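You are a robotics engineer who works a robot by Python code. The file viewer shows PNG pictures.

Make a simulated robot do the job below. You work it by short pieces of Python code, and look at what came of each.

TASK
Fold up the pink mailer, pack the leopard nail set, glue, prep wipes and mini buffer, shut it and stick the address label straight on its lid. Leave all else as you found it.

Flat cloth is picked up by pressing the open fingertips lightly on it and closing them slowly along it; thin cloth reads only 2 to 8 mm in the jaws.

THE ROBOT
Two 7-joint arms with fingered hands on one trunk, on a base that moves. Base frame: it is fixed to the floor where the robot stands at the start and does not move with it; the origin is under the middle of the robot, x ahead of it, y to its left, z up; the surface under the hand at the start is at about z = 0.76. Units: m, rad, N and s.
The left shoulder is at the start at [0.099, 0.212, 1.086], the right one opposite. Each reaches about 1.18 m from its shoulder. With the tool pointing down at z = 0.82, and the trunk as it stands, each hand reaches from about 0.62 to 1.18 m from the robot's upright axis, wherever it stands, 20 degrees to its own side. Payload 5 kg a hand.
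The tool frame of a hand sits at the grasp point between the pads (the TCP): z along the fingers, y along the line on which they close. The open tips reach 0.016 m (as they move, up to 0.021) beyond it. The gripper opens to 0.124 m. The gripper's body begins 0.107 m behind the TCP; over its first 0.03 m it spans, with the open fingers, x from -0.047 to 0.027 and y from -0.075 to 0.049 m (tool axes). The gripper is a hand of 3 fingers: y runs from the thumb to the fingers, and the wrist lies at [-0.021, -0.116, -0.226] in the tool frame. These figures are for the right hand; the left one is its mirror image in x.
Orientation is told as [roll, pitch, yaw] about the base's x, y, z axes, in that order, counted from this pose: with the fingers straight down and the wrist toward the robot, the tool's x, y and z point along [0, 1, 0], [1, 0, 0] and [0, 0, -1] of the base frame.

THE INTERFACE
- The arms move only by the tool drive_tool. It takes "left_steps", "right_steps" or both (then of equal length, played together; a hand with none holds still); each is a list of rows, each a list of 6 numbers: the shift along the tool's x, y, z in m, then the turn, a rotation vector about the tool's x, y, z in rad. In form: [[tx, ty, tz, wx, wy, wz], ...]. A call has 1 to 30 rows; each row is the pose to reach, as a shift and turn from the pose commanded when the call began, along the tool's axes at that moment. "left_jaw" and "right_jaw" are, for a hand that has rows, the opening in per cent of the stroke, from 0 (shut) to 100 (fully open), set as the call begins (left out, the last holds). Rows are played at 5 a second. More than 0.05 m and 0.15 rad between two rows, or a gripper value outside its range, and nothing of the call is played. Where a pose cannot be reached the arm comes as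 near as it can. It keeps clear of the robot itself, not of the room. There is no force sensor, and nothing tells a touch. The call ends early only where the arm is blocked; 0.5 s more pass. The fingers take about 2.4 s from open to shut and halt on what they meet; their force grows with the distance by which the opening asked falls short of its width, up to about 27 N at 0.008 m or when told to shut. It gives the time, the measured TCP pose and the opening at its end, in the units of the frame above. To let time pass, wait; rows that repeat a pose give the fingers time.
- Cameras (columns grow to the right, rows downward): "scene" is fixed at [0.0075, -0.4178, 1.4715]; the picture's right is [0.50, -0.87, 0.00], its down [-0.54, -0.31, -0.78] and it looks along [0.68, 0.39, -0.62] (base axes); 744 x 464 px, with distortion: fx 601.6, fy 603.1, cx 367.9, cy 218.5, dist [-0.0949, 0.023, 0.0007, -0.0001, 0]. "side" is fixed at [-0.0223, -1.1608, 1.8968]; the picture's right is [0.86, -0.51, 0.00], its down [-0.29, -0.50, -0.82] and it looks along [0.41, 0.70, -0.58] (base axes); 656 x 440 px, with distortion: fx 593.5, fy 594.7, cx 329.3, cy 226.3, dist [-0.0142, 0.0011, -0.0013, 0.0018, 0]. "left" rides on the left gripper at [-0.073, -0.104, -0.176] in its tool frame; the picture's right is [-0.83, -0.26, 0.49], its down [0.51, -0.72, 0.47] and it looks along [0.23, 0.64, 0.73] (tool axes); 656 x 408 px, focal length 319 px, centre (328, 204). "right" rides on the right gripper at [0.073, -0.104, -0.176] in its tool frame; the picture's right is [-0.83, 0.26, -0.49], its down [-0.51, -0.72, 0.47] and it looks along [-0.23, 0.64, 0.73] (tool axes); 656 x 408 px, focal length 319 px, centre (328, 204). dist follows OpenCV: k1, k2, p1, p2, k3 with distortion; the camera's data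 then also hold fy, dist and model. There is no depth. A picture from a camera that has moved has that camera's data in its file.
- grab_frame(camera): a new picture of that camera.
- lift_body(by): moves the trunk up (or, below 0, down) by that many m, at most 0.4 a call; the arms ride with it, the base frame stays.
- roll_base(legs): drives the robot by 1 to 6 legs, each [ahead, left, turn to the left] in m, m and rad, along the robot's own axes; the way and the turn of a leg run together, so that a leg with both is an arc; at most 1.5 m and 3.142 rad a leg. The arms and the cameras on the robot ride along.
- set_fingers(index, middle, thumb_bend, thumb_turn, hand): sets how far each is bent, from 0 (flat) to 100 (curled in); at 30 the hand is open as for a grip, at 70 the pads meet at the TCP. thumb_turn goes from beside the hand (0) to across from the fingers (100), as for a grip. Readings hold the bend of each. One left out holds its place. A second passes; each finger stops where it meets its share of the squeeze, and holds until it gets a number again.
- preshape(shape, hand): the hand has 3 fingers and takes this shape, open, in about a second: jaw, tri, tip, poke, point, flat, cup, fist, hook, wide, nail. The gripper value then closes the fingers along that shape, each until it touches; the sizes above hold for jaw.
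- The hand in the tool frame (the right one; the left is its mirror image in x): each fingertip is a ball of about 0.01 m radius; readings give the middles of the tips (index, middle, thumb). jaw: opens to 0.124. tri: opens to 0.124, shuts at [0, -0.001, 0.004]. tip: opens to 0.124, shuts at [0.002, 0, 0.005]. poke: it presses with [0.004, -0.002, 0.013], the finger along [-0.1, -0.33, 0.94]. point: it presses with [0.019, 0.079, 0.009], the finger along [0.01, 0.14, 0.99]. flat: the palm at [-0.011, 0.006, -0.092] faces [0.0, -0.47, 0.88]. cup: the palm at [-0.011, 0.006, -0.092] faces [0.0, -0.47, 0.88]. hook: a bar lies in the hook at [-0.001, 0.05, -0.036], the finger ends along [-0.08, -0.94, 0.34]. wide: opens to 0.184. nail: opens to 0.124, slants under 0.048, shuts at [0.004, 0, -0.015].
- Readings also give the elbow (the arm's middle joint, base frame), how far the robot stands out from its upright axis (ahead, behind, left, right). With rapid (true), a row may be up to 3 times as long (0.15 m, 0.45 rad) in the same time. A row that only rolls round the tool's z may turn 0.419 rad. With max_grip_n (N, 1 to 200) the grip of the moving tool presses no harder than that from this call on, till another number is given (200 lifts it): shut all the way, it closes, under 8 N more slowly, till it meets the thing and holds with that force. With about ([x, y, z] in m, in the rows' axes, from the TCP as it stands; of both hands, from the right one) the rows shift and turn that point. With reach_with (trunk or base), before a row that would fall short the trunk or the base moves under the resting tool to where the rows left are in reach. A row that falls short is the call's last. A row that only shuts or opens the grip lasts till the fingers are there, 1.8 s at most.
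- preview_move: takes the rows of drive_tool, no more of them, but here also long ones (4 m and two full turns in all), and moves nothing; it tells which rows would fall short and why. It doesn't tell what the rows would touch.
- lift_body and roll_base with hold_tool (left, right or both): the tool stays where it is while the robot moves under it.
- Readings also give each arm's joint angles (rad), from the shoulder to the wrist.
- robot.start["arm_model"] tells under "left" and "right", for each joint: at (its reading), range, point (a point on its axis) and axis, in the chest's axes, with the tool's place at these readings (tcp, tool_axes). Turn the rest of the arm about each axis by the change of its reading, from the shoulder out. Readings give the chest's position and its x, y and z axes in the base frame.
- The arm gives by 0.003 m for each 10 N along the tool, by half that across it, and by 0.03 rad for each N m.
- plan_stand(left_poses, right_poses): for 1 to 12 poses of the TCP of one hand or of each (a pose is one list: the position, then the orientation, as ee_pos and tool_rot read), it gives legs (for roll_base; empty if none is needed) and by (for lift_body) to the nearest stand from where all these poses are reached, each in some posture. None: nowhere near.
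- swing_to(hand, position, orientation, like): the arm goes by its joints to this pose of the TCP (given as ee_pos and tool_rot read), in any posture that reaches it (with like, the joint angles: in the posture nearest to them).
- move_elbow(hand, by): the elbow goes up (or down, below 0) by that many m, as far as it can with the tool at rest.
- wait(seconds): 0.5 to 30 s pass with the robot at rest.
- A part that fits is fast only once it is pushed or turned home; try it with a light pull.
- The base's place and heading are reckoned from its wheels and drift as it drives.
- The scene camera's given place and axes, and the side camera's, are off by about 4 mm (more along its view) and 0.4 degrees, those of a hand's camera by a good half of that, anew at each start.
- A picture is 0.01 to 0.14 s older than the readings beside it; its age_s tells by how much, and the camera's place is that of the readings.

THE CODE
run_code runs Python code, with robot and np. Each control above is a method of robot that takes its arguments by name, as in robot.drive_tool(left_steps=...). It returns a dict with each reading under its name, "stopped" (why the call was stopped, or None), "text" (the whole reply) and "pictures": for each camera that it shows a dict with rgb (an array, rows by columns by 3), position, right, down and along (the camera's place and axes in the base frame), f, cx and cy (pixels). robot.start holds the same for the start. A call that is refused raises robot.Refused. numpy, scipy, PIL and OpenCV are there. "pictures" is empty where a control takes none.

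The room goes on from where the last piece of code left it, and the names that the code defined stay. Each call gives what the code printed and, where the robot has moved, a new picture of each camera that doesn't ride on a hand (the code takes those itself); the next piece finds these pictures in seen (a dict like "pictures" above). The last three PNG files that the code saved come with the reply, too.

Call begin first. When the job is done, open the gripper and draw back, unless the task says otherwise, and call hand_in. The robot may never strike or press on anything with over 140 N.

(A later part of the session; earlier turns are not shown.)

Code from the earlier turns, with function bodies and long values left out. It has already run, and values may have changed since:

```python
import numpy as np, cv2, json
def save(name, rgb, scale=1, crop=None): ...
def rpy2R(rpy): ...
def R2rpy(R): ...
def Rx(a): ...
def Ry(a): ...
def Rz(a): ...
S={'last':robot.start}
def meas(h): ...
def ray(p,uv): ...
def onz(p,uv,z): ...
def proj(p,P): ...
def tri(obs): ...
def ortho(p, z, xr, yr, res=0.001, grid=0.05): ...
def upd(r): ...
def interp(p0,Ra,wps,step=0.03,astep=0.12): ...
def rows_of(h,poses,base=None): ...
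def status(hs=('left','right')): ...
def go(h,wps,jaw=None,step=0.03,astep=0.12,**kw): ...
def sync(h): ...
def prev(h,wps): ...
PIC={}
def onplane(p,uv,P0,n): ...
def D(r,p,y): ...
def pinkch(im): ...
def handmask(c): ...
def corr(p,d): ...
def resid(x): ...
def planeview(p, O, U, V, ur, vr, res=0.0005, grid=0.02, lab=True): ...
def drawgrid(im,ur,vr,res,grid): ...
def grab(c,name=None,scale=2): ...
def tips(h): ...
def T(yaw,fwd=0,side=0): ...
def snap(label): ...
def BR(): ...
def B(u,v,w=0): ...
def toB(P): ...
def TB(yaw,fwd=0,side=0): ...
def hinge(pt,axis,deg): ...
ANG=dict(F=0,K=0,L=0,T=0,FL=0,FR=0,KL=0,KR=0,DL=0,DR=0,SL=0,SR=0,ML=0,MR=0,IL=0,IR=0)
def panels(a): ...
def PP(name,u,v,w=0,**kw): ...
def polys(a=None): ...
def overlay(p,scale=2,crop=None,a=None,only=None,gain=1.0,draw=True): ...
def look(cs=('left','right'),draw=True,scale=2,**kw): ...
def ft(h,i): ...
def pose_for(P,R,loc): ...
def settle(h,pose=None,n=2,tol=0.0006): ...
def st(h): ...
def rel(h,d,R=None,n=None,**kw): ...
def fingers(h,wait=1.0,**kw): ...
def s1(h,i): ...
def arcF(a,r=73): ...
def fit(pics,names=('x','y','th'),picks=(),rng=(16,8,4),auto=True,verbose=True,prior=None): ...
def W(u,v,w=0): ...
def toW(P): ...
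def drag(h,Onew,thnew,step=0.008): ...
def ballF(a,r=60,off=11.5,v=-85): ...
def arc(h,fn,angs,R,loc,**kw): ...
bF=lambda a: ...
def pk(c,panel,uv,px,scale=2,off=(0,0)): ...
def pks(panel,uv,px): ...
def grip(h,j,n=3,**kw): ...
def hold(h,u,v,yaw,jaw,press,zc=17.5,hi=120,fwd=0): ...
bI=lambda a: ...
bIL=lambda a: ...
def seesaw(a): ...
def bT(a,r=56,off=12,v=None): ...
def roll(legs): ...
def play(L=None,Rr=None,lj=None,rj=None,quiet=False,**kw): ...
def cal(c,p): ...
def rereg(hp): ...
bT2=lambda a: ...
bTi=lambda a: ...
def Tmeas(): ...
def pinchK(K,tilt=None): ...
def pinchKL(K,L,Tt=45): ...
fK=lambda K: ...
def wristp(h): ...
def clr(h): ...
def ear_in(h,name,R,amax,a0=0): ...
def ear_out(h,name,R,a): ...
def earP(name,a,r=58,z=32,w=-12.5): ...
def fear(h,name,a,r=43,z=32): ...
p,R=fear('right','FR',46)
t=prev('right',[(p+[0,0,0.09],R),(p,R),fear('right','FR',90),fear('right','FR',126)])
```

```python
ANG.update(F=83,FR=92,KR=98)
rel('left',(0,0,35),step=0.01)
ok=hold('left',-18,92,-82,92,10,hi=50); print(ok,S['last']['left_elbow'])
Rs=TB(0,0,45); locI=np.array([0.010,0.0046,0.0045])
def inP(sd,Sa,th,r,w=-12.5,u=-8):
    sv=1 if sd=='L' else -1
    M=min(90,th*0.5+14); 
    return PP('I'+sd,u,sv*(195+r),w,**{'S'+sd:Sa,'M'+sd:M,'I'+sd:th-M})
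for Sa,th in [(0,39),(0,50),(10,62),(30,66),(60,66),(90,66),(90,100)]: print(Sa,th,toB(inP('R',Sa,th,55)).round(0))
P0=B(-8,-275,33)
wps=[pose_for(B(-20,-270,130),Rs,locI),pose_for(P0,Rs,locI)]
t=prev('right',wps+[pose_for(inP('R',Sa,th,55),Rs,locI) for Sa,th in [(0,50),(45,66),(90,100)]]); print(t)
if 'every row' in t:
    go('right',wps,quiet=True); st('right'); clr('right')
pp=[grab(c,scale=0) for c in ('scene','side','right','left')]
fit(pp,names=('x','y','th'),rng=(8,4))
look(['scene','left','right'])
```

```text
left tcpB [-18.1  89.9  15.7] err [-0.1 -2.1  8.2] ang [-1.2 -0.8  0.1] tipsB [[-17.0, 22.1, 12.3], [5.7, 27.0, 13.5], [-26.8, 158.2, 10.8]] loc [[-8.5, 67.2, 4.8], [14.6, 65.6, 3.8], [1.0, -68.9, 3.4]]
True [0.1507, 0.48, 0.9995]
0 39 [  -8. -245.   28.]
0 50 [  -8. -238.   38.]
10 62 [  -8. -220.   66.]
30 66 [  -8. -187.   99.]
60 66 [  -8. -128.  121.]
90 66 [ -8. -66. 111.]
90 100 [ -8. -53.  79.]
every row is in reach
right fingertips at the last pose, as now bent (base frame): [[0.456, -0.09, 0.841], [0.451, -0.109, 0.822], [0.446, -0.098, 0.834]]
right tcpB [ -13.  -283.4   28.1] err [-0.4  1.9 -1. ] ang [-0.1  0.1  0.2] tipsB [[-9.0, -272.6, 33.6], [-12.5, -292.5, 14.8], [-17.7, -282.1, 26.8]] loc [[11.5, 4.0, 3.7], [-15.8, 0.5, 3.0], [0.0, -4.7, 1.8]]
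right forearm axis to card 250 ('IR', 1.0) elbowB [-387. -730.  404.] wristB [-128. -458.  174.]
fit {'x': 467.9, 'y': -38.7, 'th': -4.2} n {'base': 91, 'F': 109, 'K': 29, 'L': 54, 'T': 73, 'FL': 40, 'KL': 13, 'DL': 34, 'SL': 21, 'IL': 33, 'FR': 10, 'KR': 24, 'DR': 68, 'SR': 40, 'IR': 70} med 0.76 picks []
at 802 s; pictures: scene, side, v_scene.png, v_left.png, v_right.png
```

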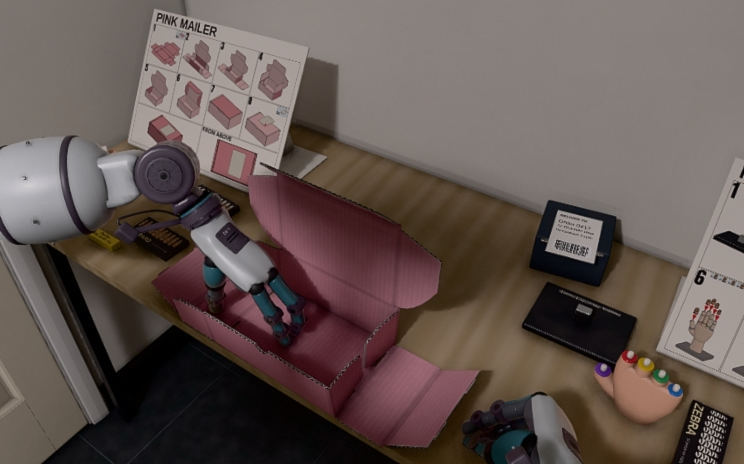

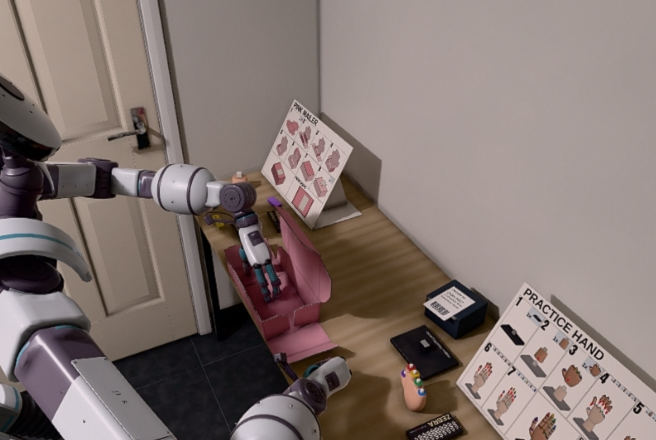

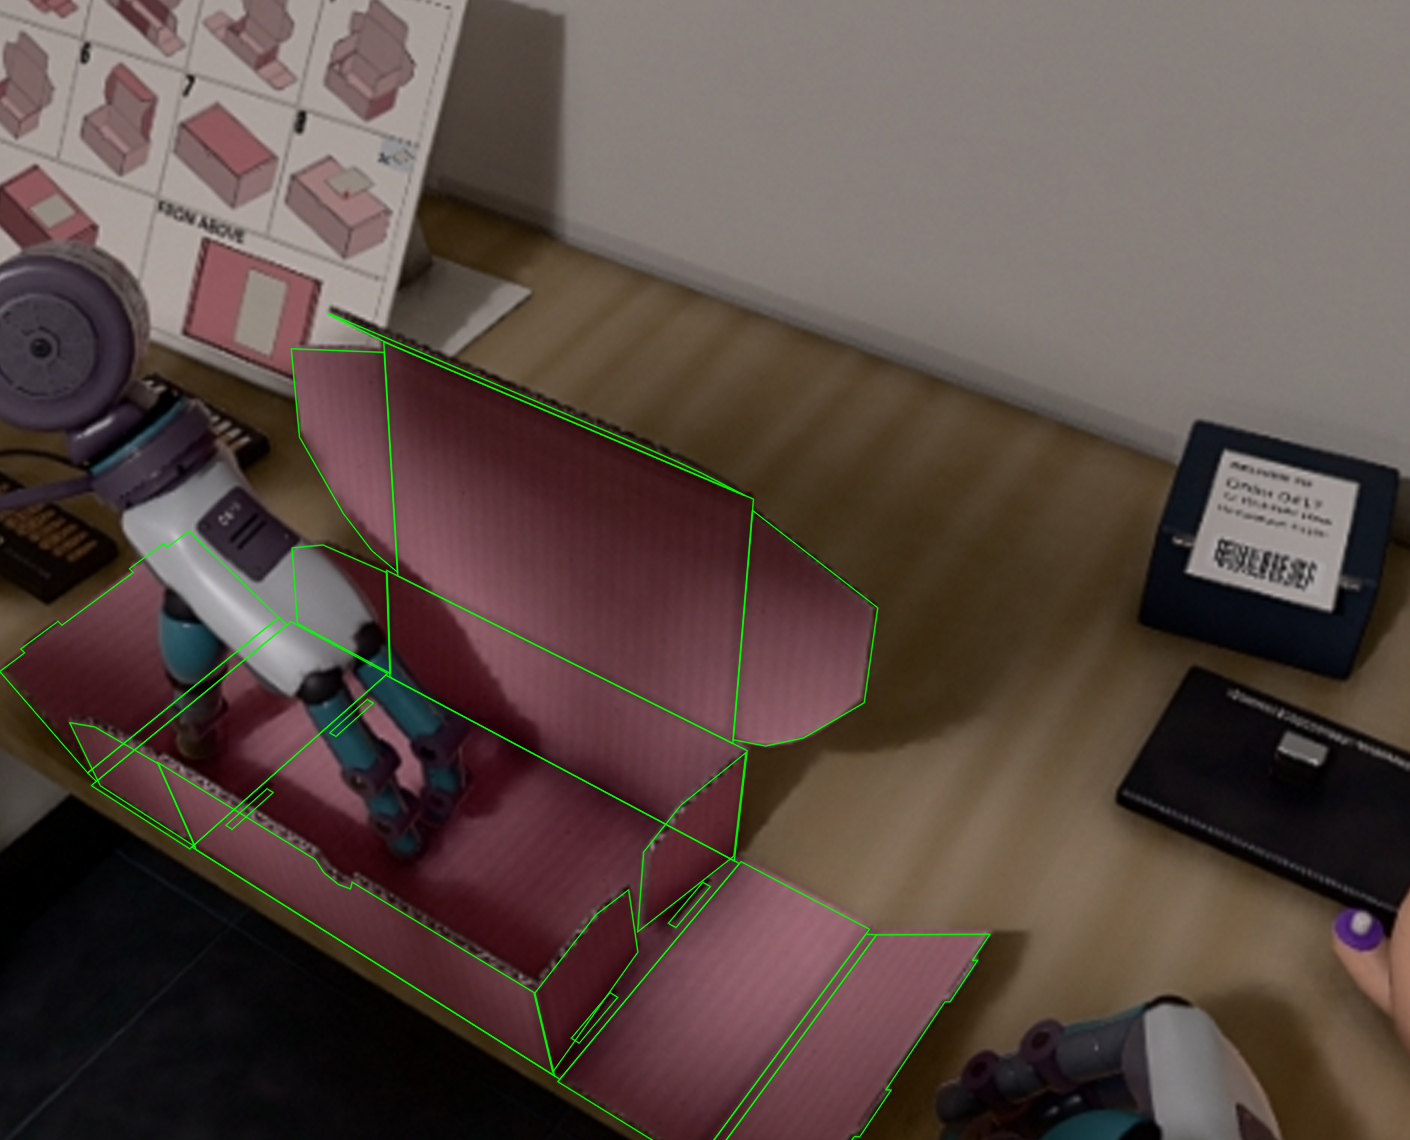

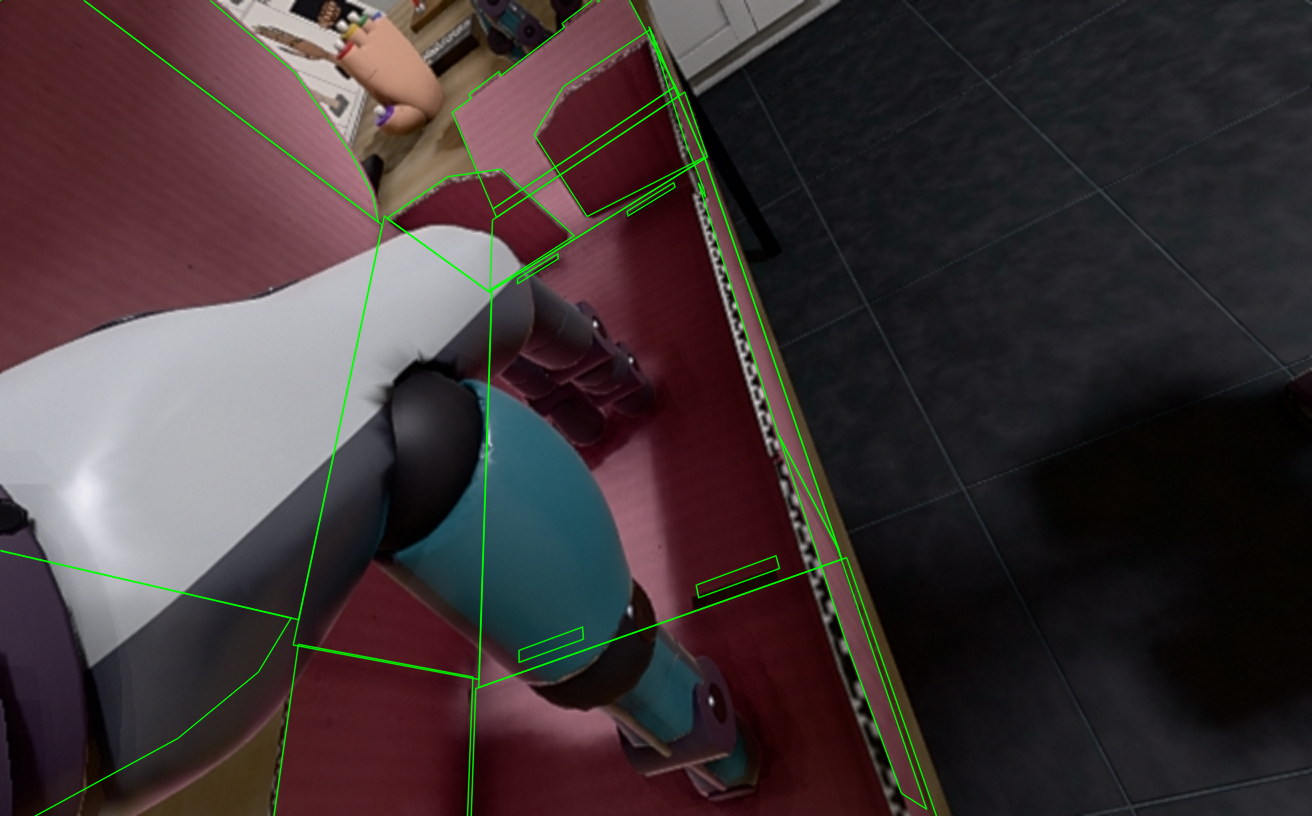

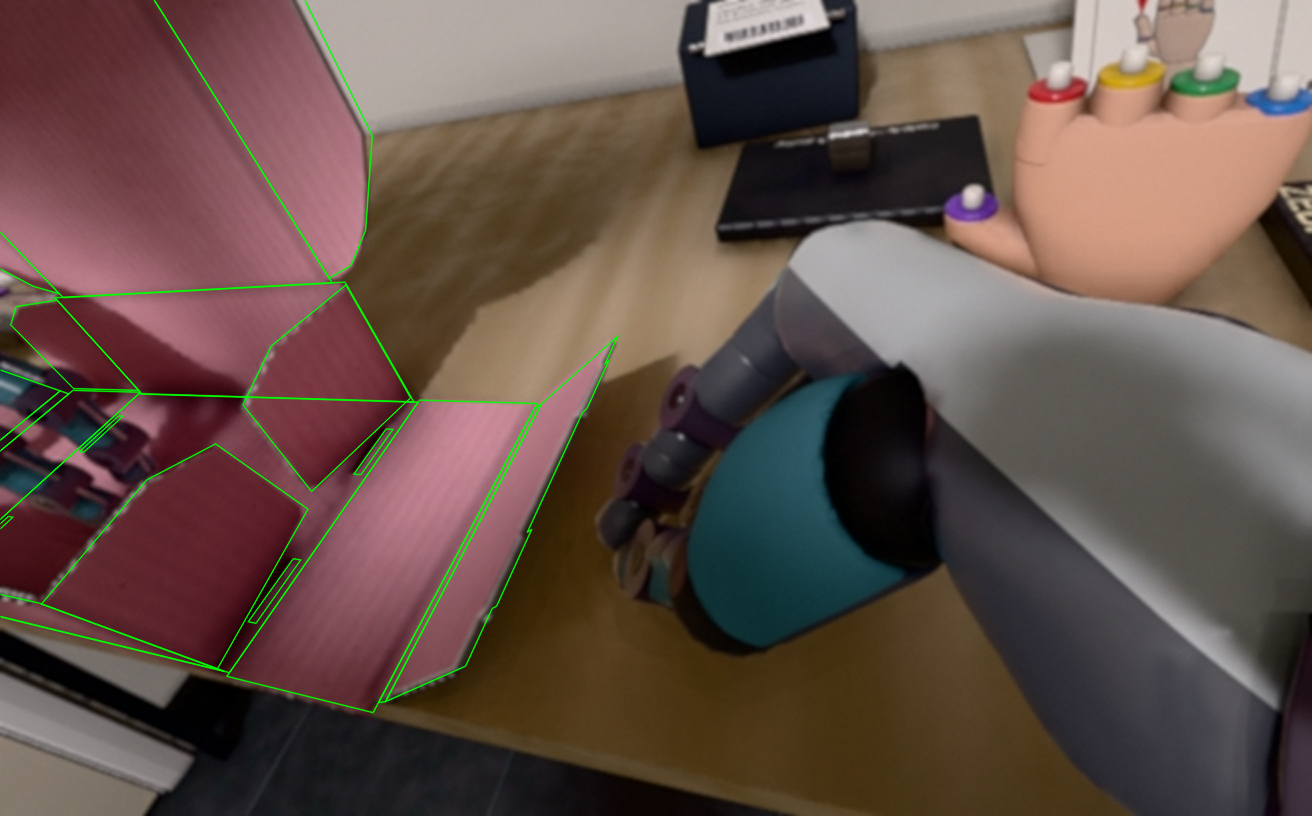

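```python
path=[B(-8,-248,33)]+[inP('R',Sa,th,55) for Sa,th in [(0,50),(5,57),(10,62),(20,65),(30,66),(40,66),(55,66)]]
ok=go('right',[pose_for(P,Rs,locI) for P in path],step=0.01,quiet=True); st('right'); st('left')
ANG.update(SR=55,MR=47,IR=19)
look(['scene','left','right'])
```

```text
right tcpB [ -13.7 -147.5  117.9] err [-1.   1.2  2.1] ang [-0.1  0.2  0.1] tipsB [[-9.6, -136.7, 123.4], [-12.5, -157.8, 106.2], [-18.2, -146.8, 115.5]] loc [[11.5, 4.0, 3.7], [-15.6, 1.2, 1.0], [-1.2, -4.5, 2.2]]
left tcpB [-16.   91.2  15.5] err [ 0.8 -0.6  8. ] ang [-1.3 -0.8  0.1] tipsB [[-15.1, 23.4, 12.1], [8.7, 27.6, 12.6], [-25.1, 158.5, 10.7]] loc [[-8.5, 67.2, 4.8], [15.7, 66.3, 4.6], [0.3, -68.0, 3.2]]
at 806 s; pictures: scene, side, v_scene.png, v_left.png, v_right.png
```

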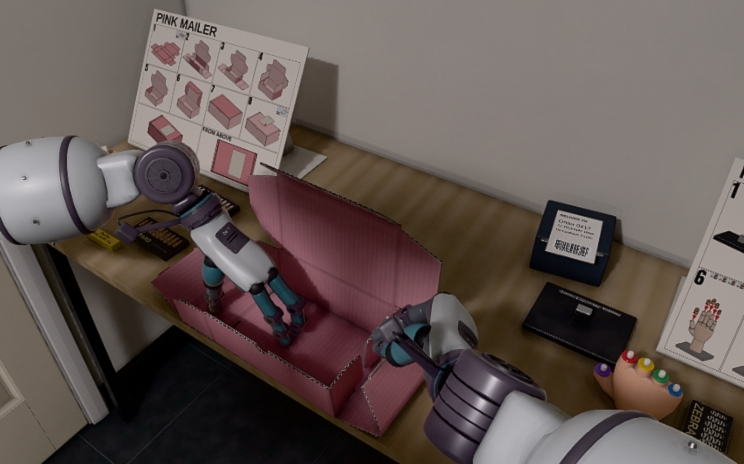

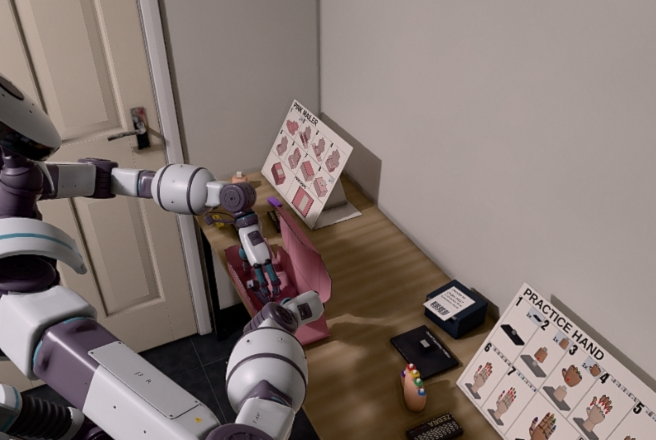

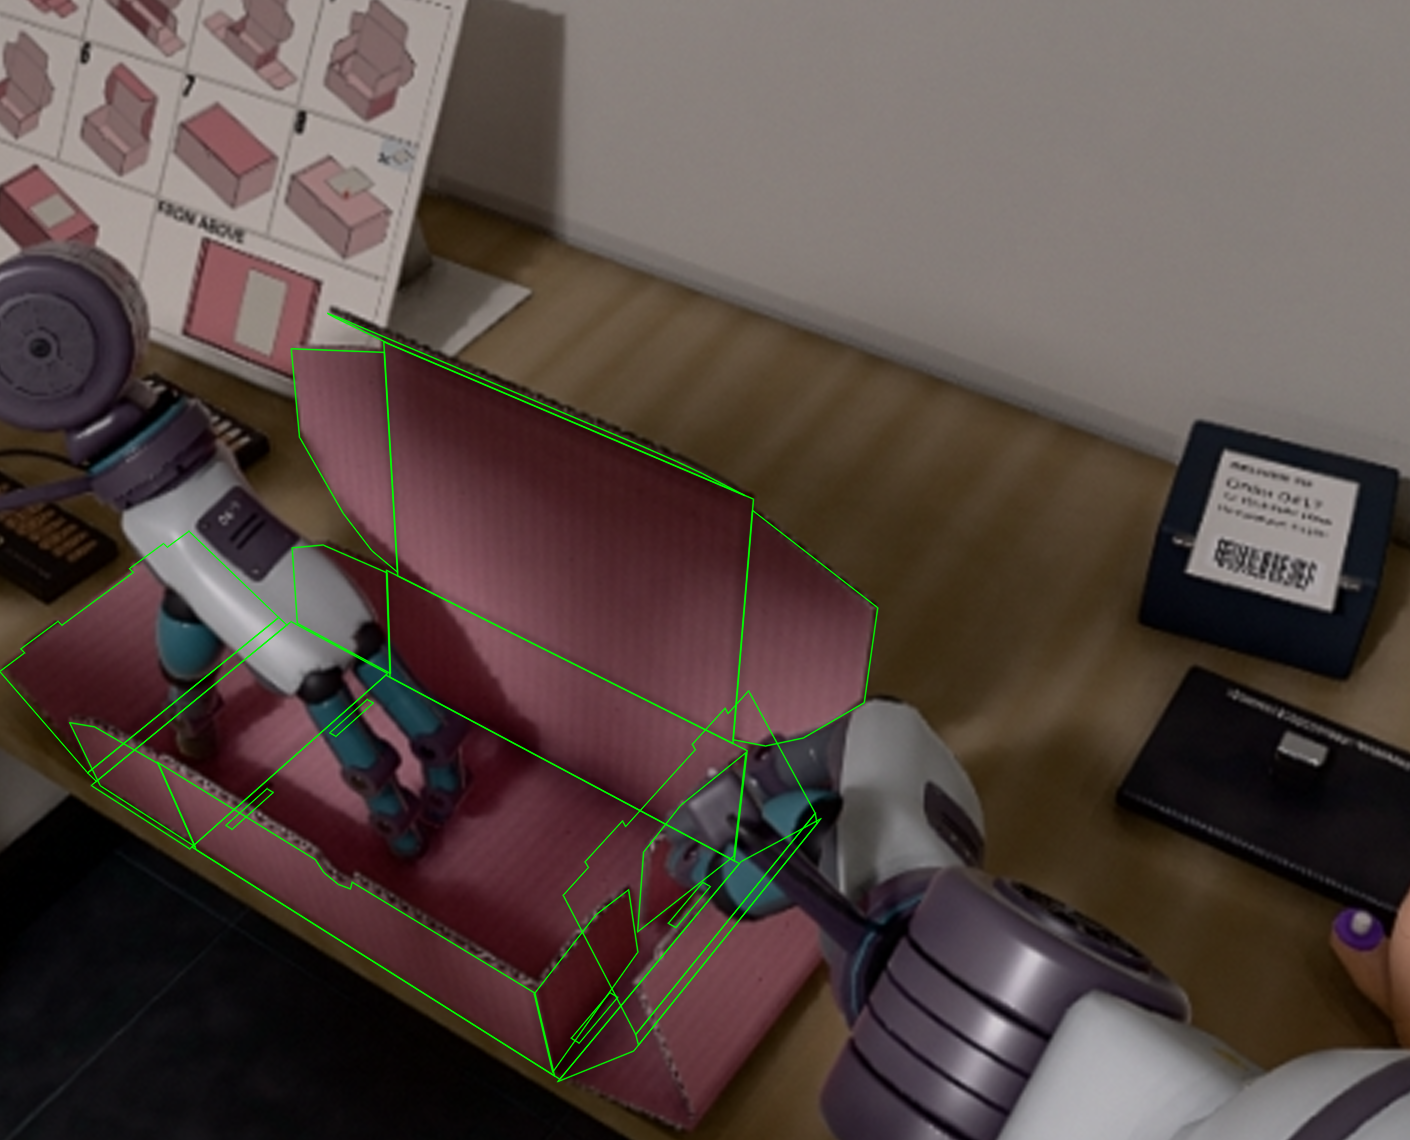

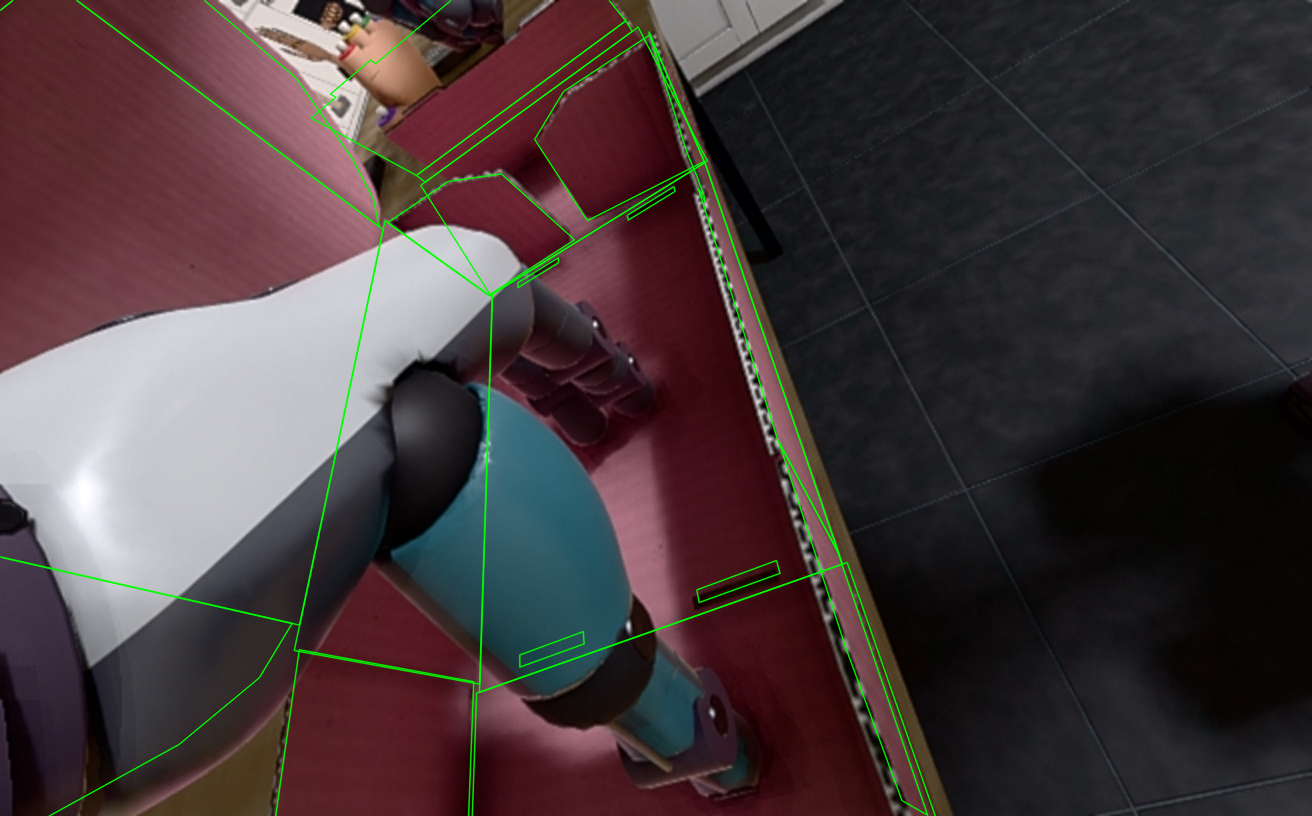

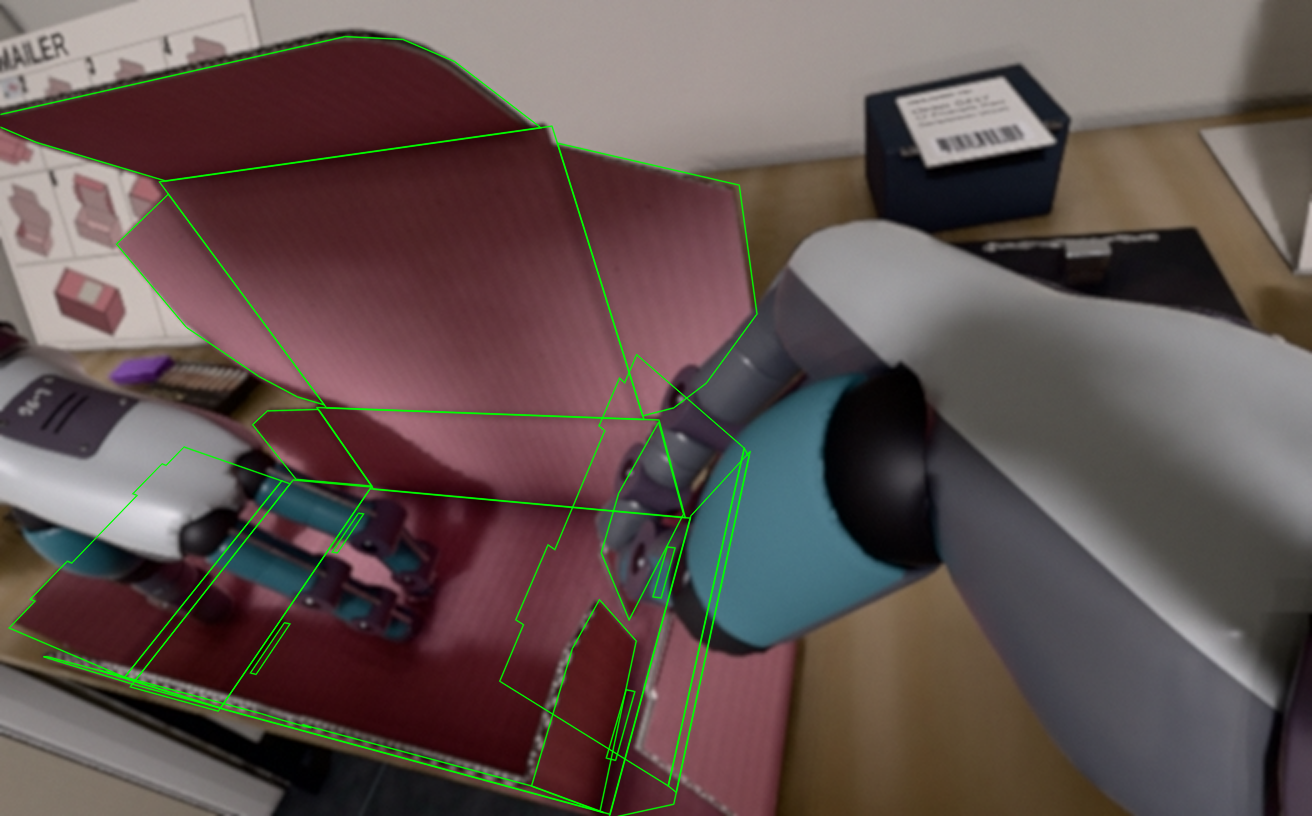

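```python
def pks(c,panel,uv,px):
    return pk(c,panel,uv,px,3,(150,60)) if c=='scene' else pk(c,panel,uv,px,3.5,(170,120)) if c=='side' else pk(c,panel,uv,px)
ANG.update(SR=8,MR=70,IR=30)
fit([],names=('SR','MR'),picks=[pks('scene','IR',(-69,-266.5),(642,988)),pks('right','IR',(-69,-266.5),(640,748)),pks('left','IR',(69,-266.5),(388,130)),pks('scene','SR',(-72,-188.5),(692,1128))],auto=False)
go('right',(B(-40,-260,150),TB(20,0,25)),quiet=True)
look(['scene','left','right'])
```

```text
fit {'SR': 17.6, 'MR': 69.1} n {} med 2.65 picks [-2.8 -0.   1.4 -0.4 -3.3  4.2  0.2 -0. ]
at 808 s; pictures: scene, side, v_scene.png, v_left.png, v_right.png
```

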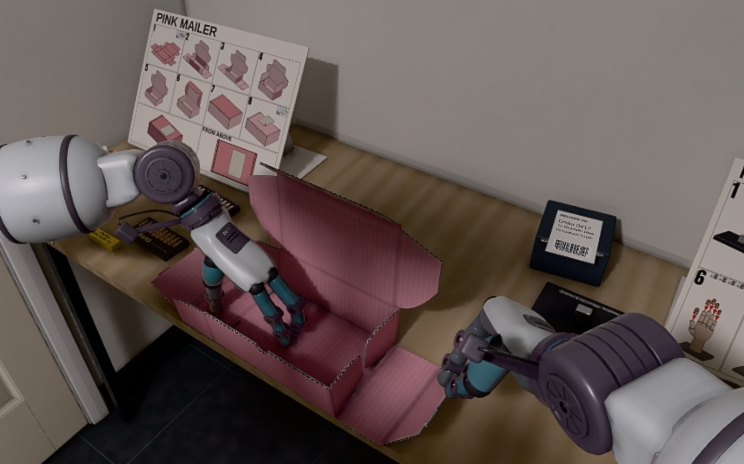

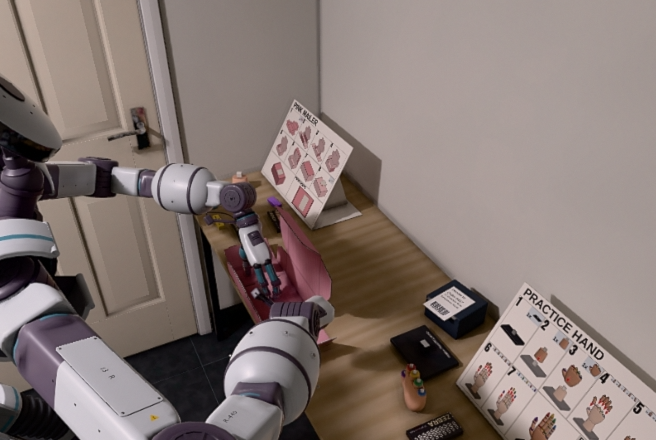

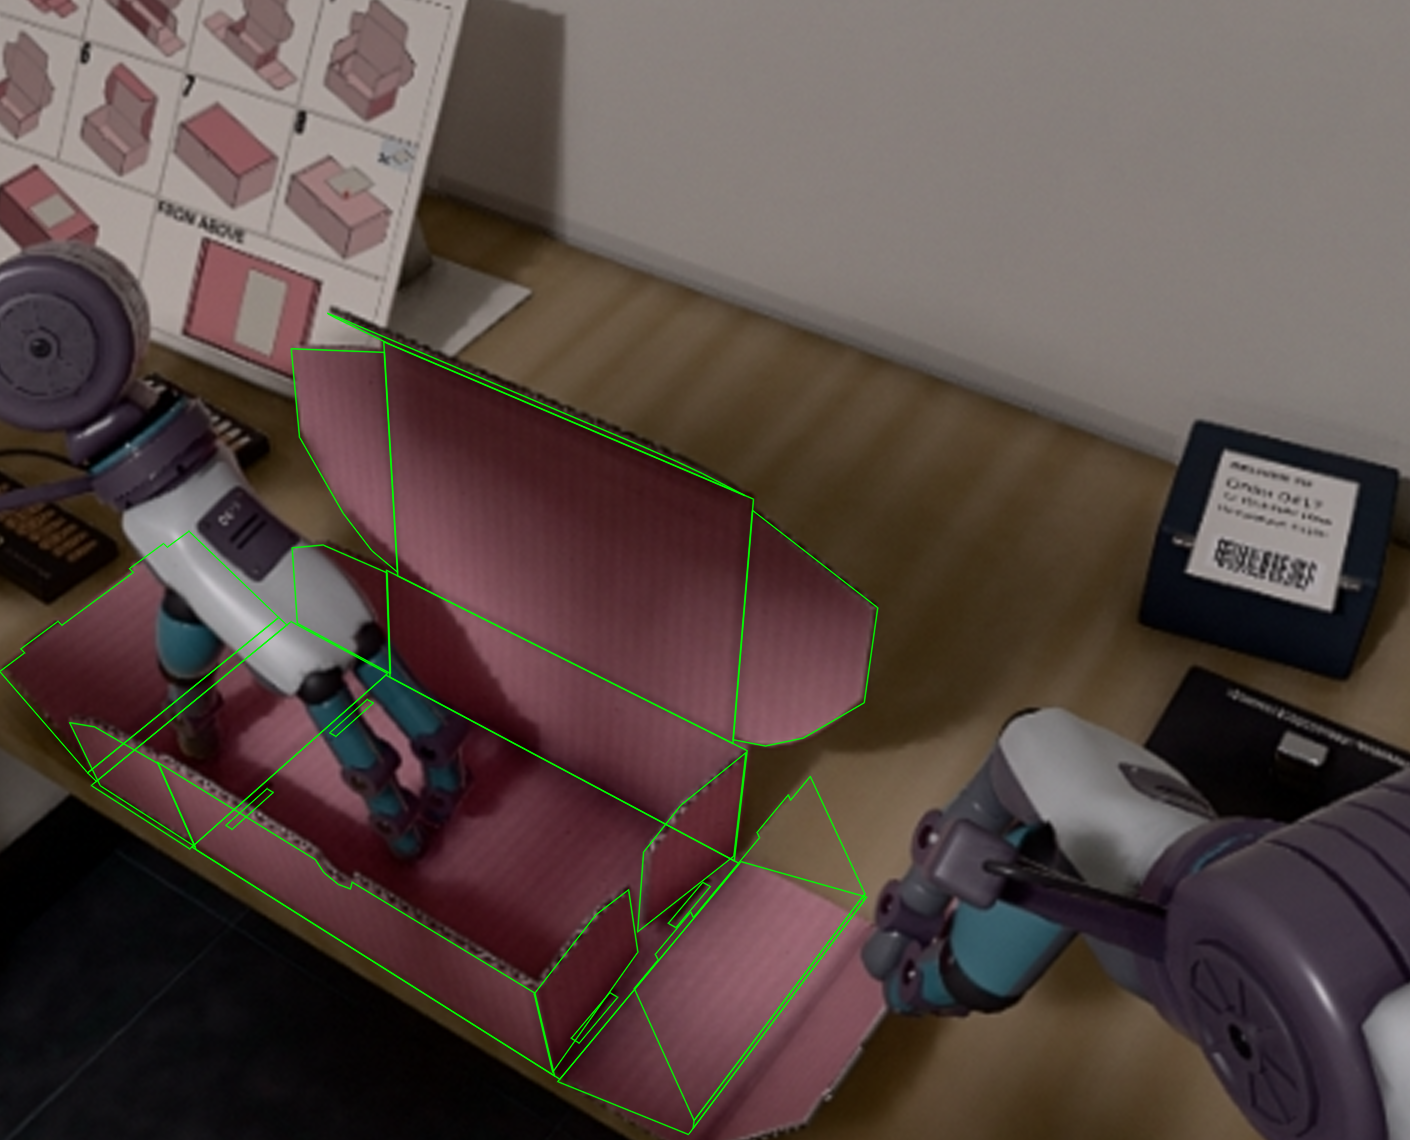

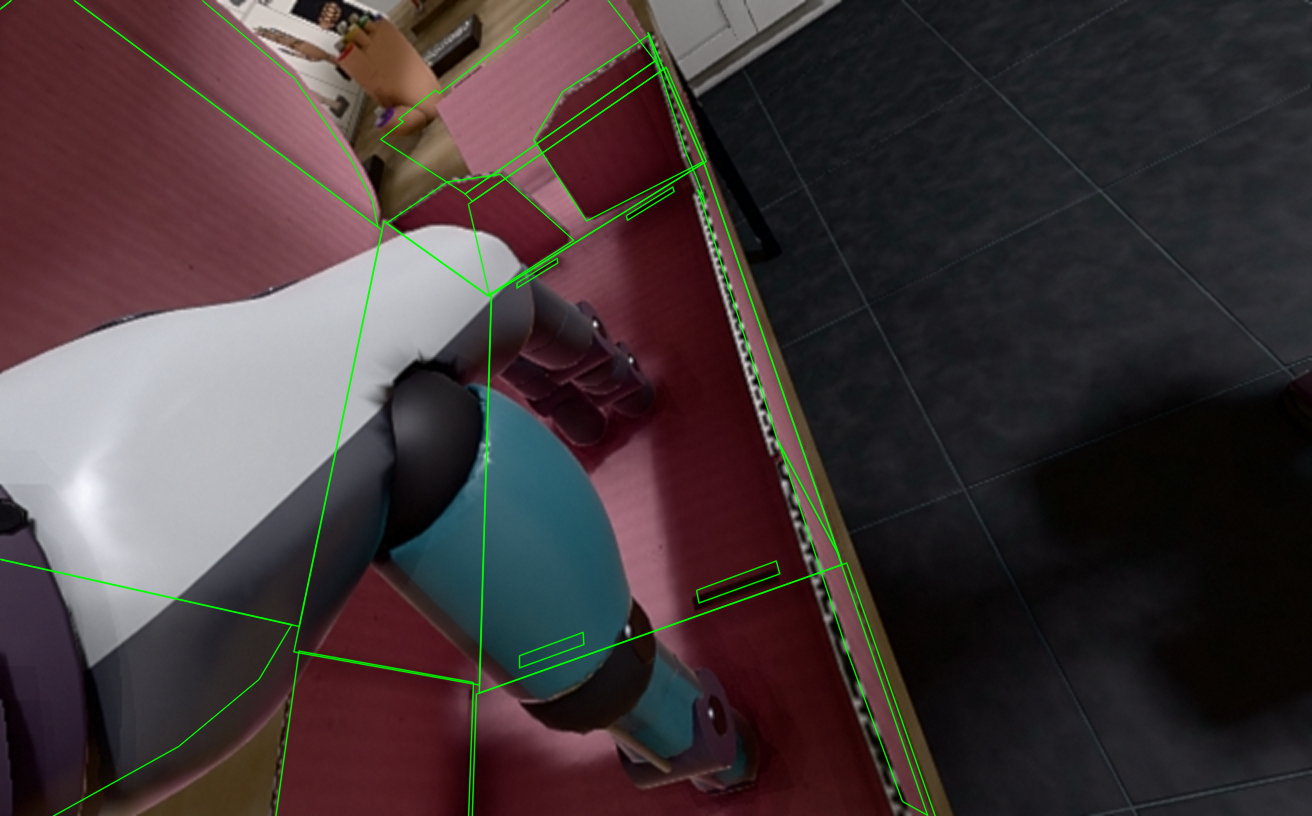

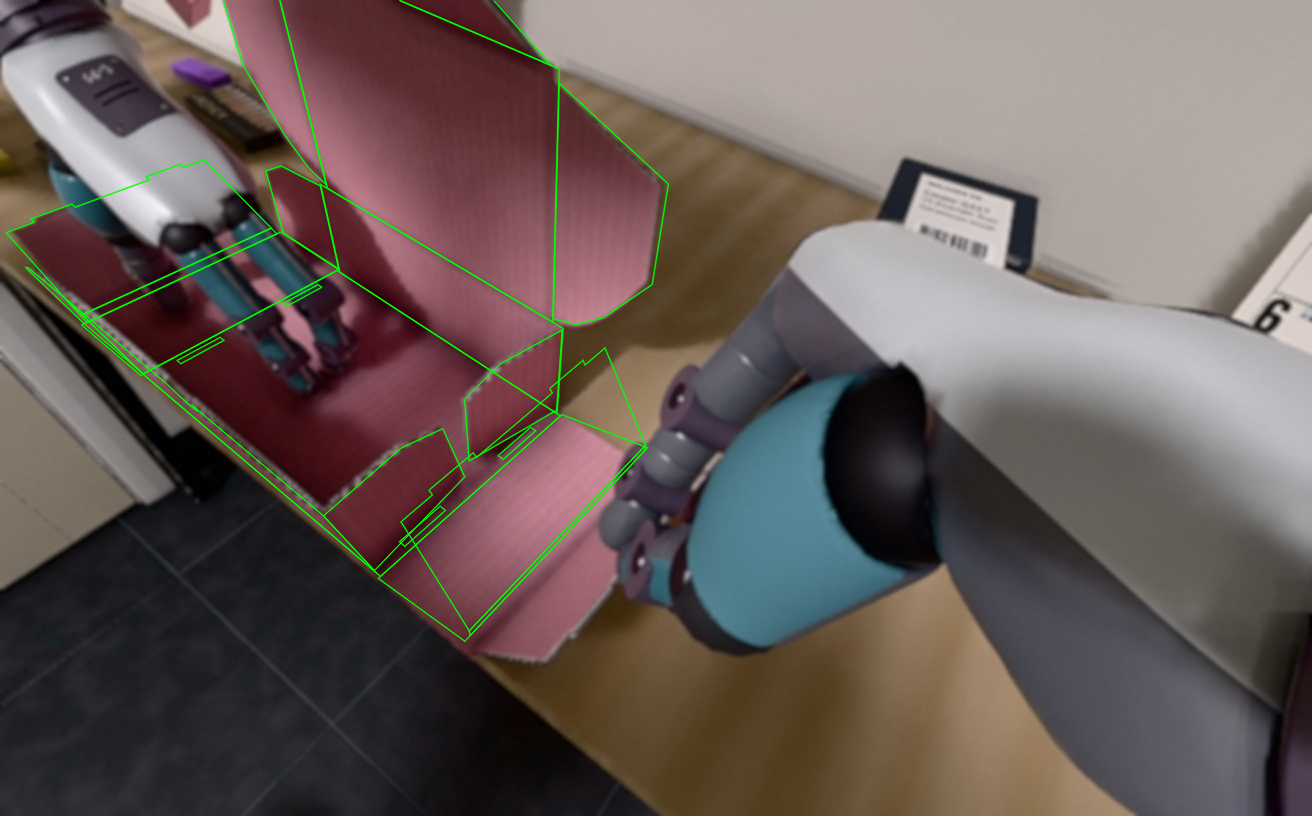

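```python
ANG.update(SR=1,MR=45,IR=10)
fit([],names=('SR','MR'),picks=[pks('scene','IR',(-69,-266.5),(808,1123)),pks('right','IR',(-69,-266.5),(545,662)),pks('left','IR',(69,-266.5),(437,108)),pks('right','SR',(-73,-188.5),(472,652))],auto=False)
def sidepinch(sd,Sa,th,tilt,r=50,u=-25):
    sv=1 if sd=='L' else -1
    return pose_for(inP(sd,Sa,th,r,w=0,u=u),TB(-90*sv,tilt),[0,0,0.004])
th0=ANG['MR']+ANG['IR']; S0=ANG['SR']
pa=sidepinch('R',S0,th0,15)
lift=[sidepinch('R',S0+(92-S0)*t,th0+(48-th0)*t**2,15-40*t) for t in np.linspace(0.05,1,20)]
t=prev('right',[(pa[0]-pa[1][:,2]*0.08,pa[1]),pa,lift[9],lift[-1]]); print(t)
if 'every row' in t:
    go('right',[(pa[0]-pa[1][:,2]*0.08,pa[1])],jaw=32,quiet=True); settle('right',tol=0.0015); go('right',pa,step=0.015,quiet=True); st('right'); clr('right')
look(['scene','left','right'])
```

```text
fit {'SR': 1.5, 'MR': 43.6} n {} med 4.49 picks [-2.3  0.8  1.3 -0.1 -3.2 -0.1  3.   1.7]
every row is in reach
right fingertips at the last pose, as now bent (base frame): [[0.427, -0.101, 0.869], [0.454, -0.105, 0.872], [0.438, -0.109, 0.875]]
right tcpB [ -23.5 -220.4   50.8] err [ 1.5  2.5 -0.3] ang [-0.2  0.1 -0. ] tipsB [[-31.7, -191.5, 53.7], [-7.8, -191.2, 53.2], [-23.7, -249.4, 38.5]] loc [[8.2, 28.7, 4.6], [-15.7, 28.9, 5.1], [0.2, -31.2, 4.5]]
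right forearm axis to card 233 ('IR', 1.0) elbowB [-280. -678.  424.] wristB [  -2. -390.  240.]
at 814 s; pictures: scene, side, v_scene.png, v_left.png, v_right.png
```

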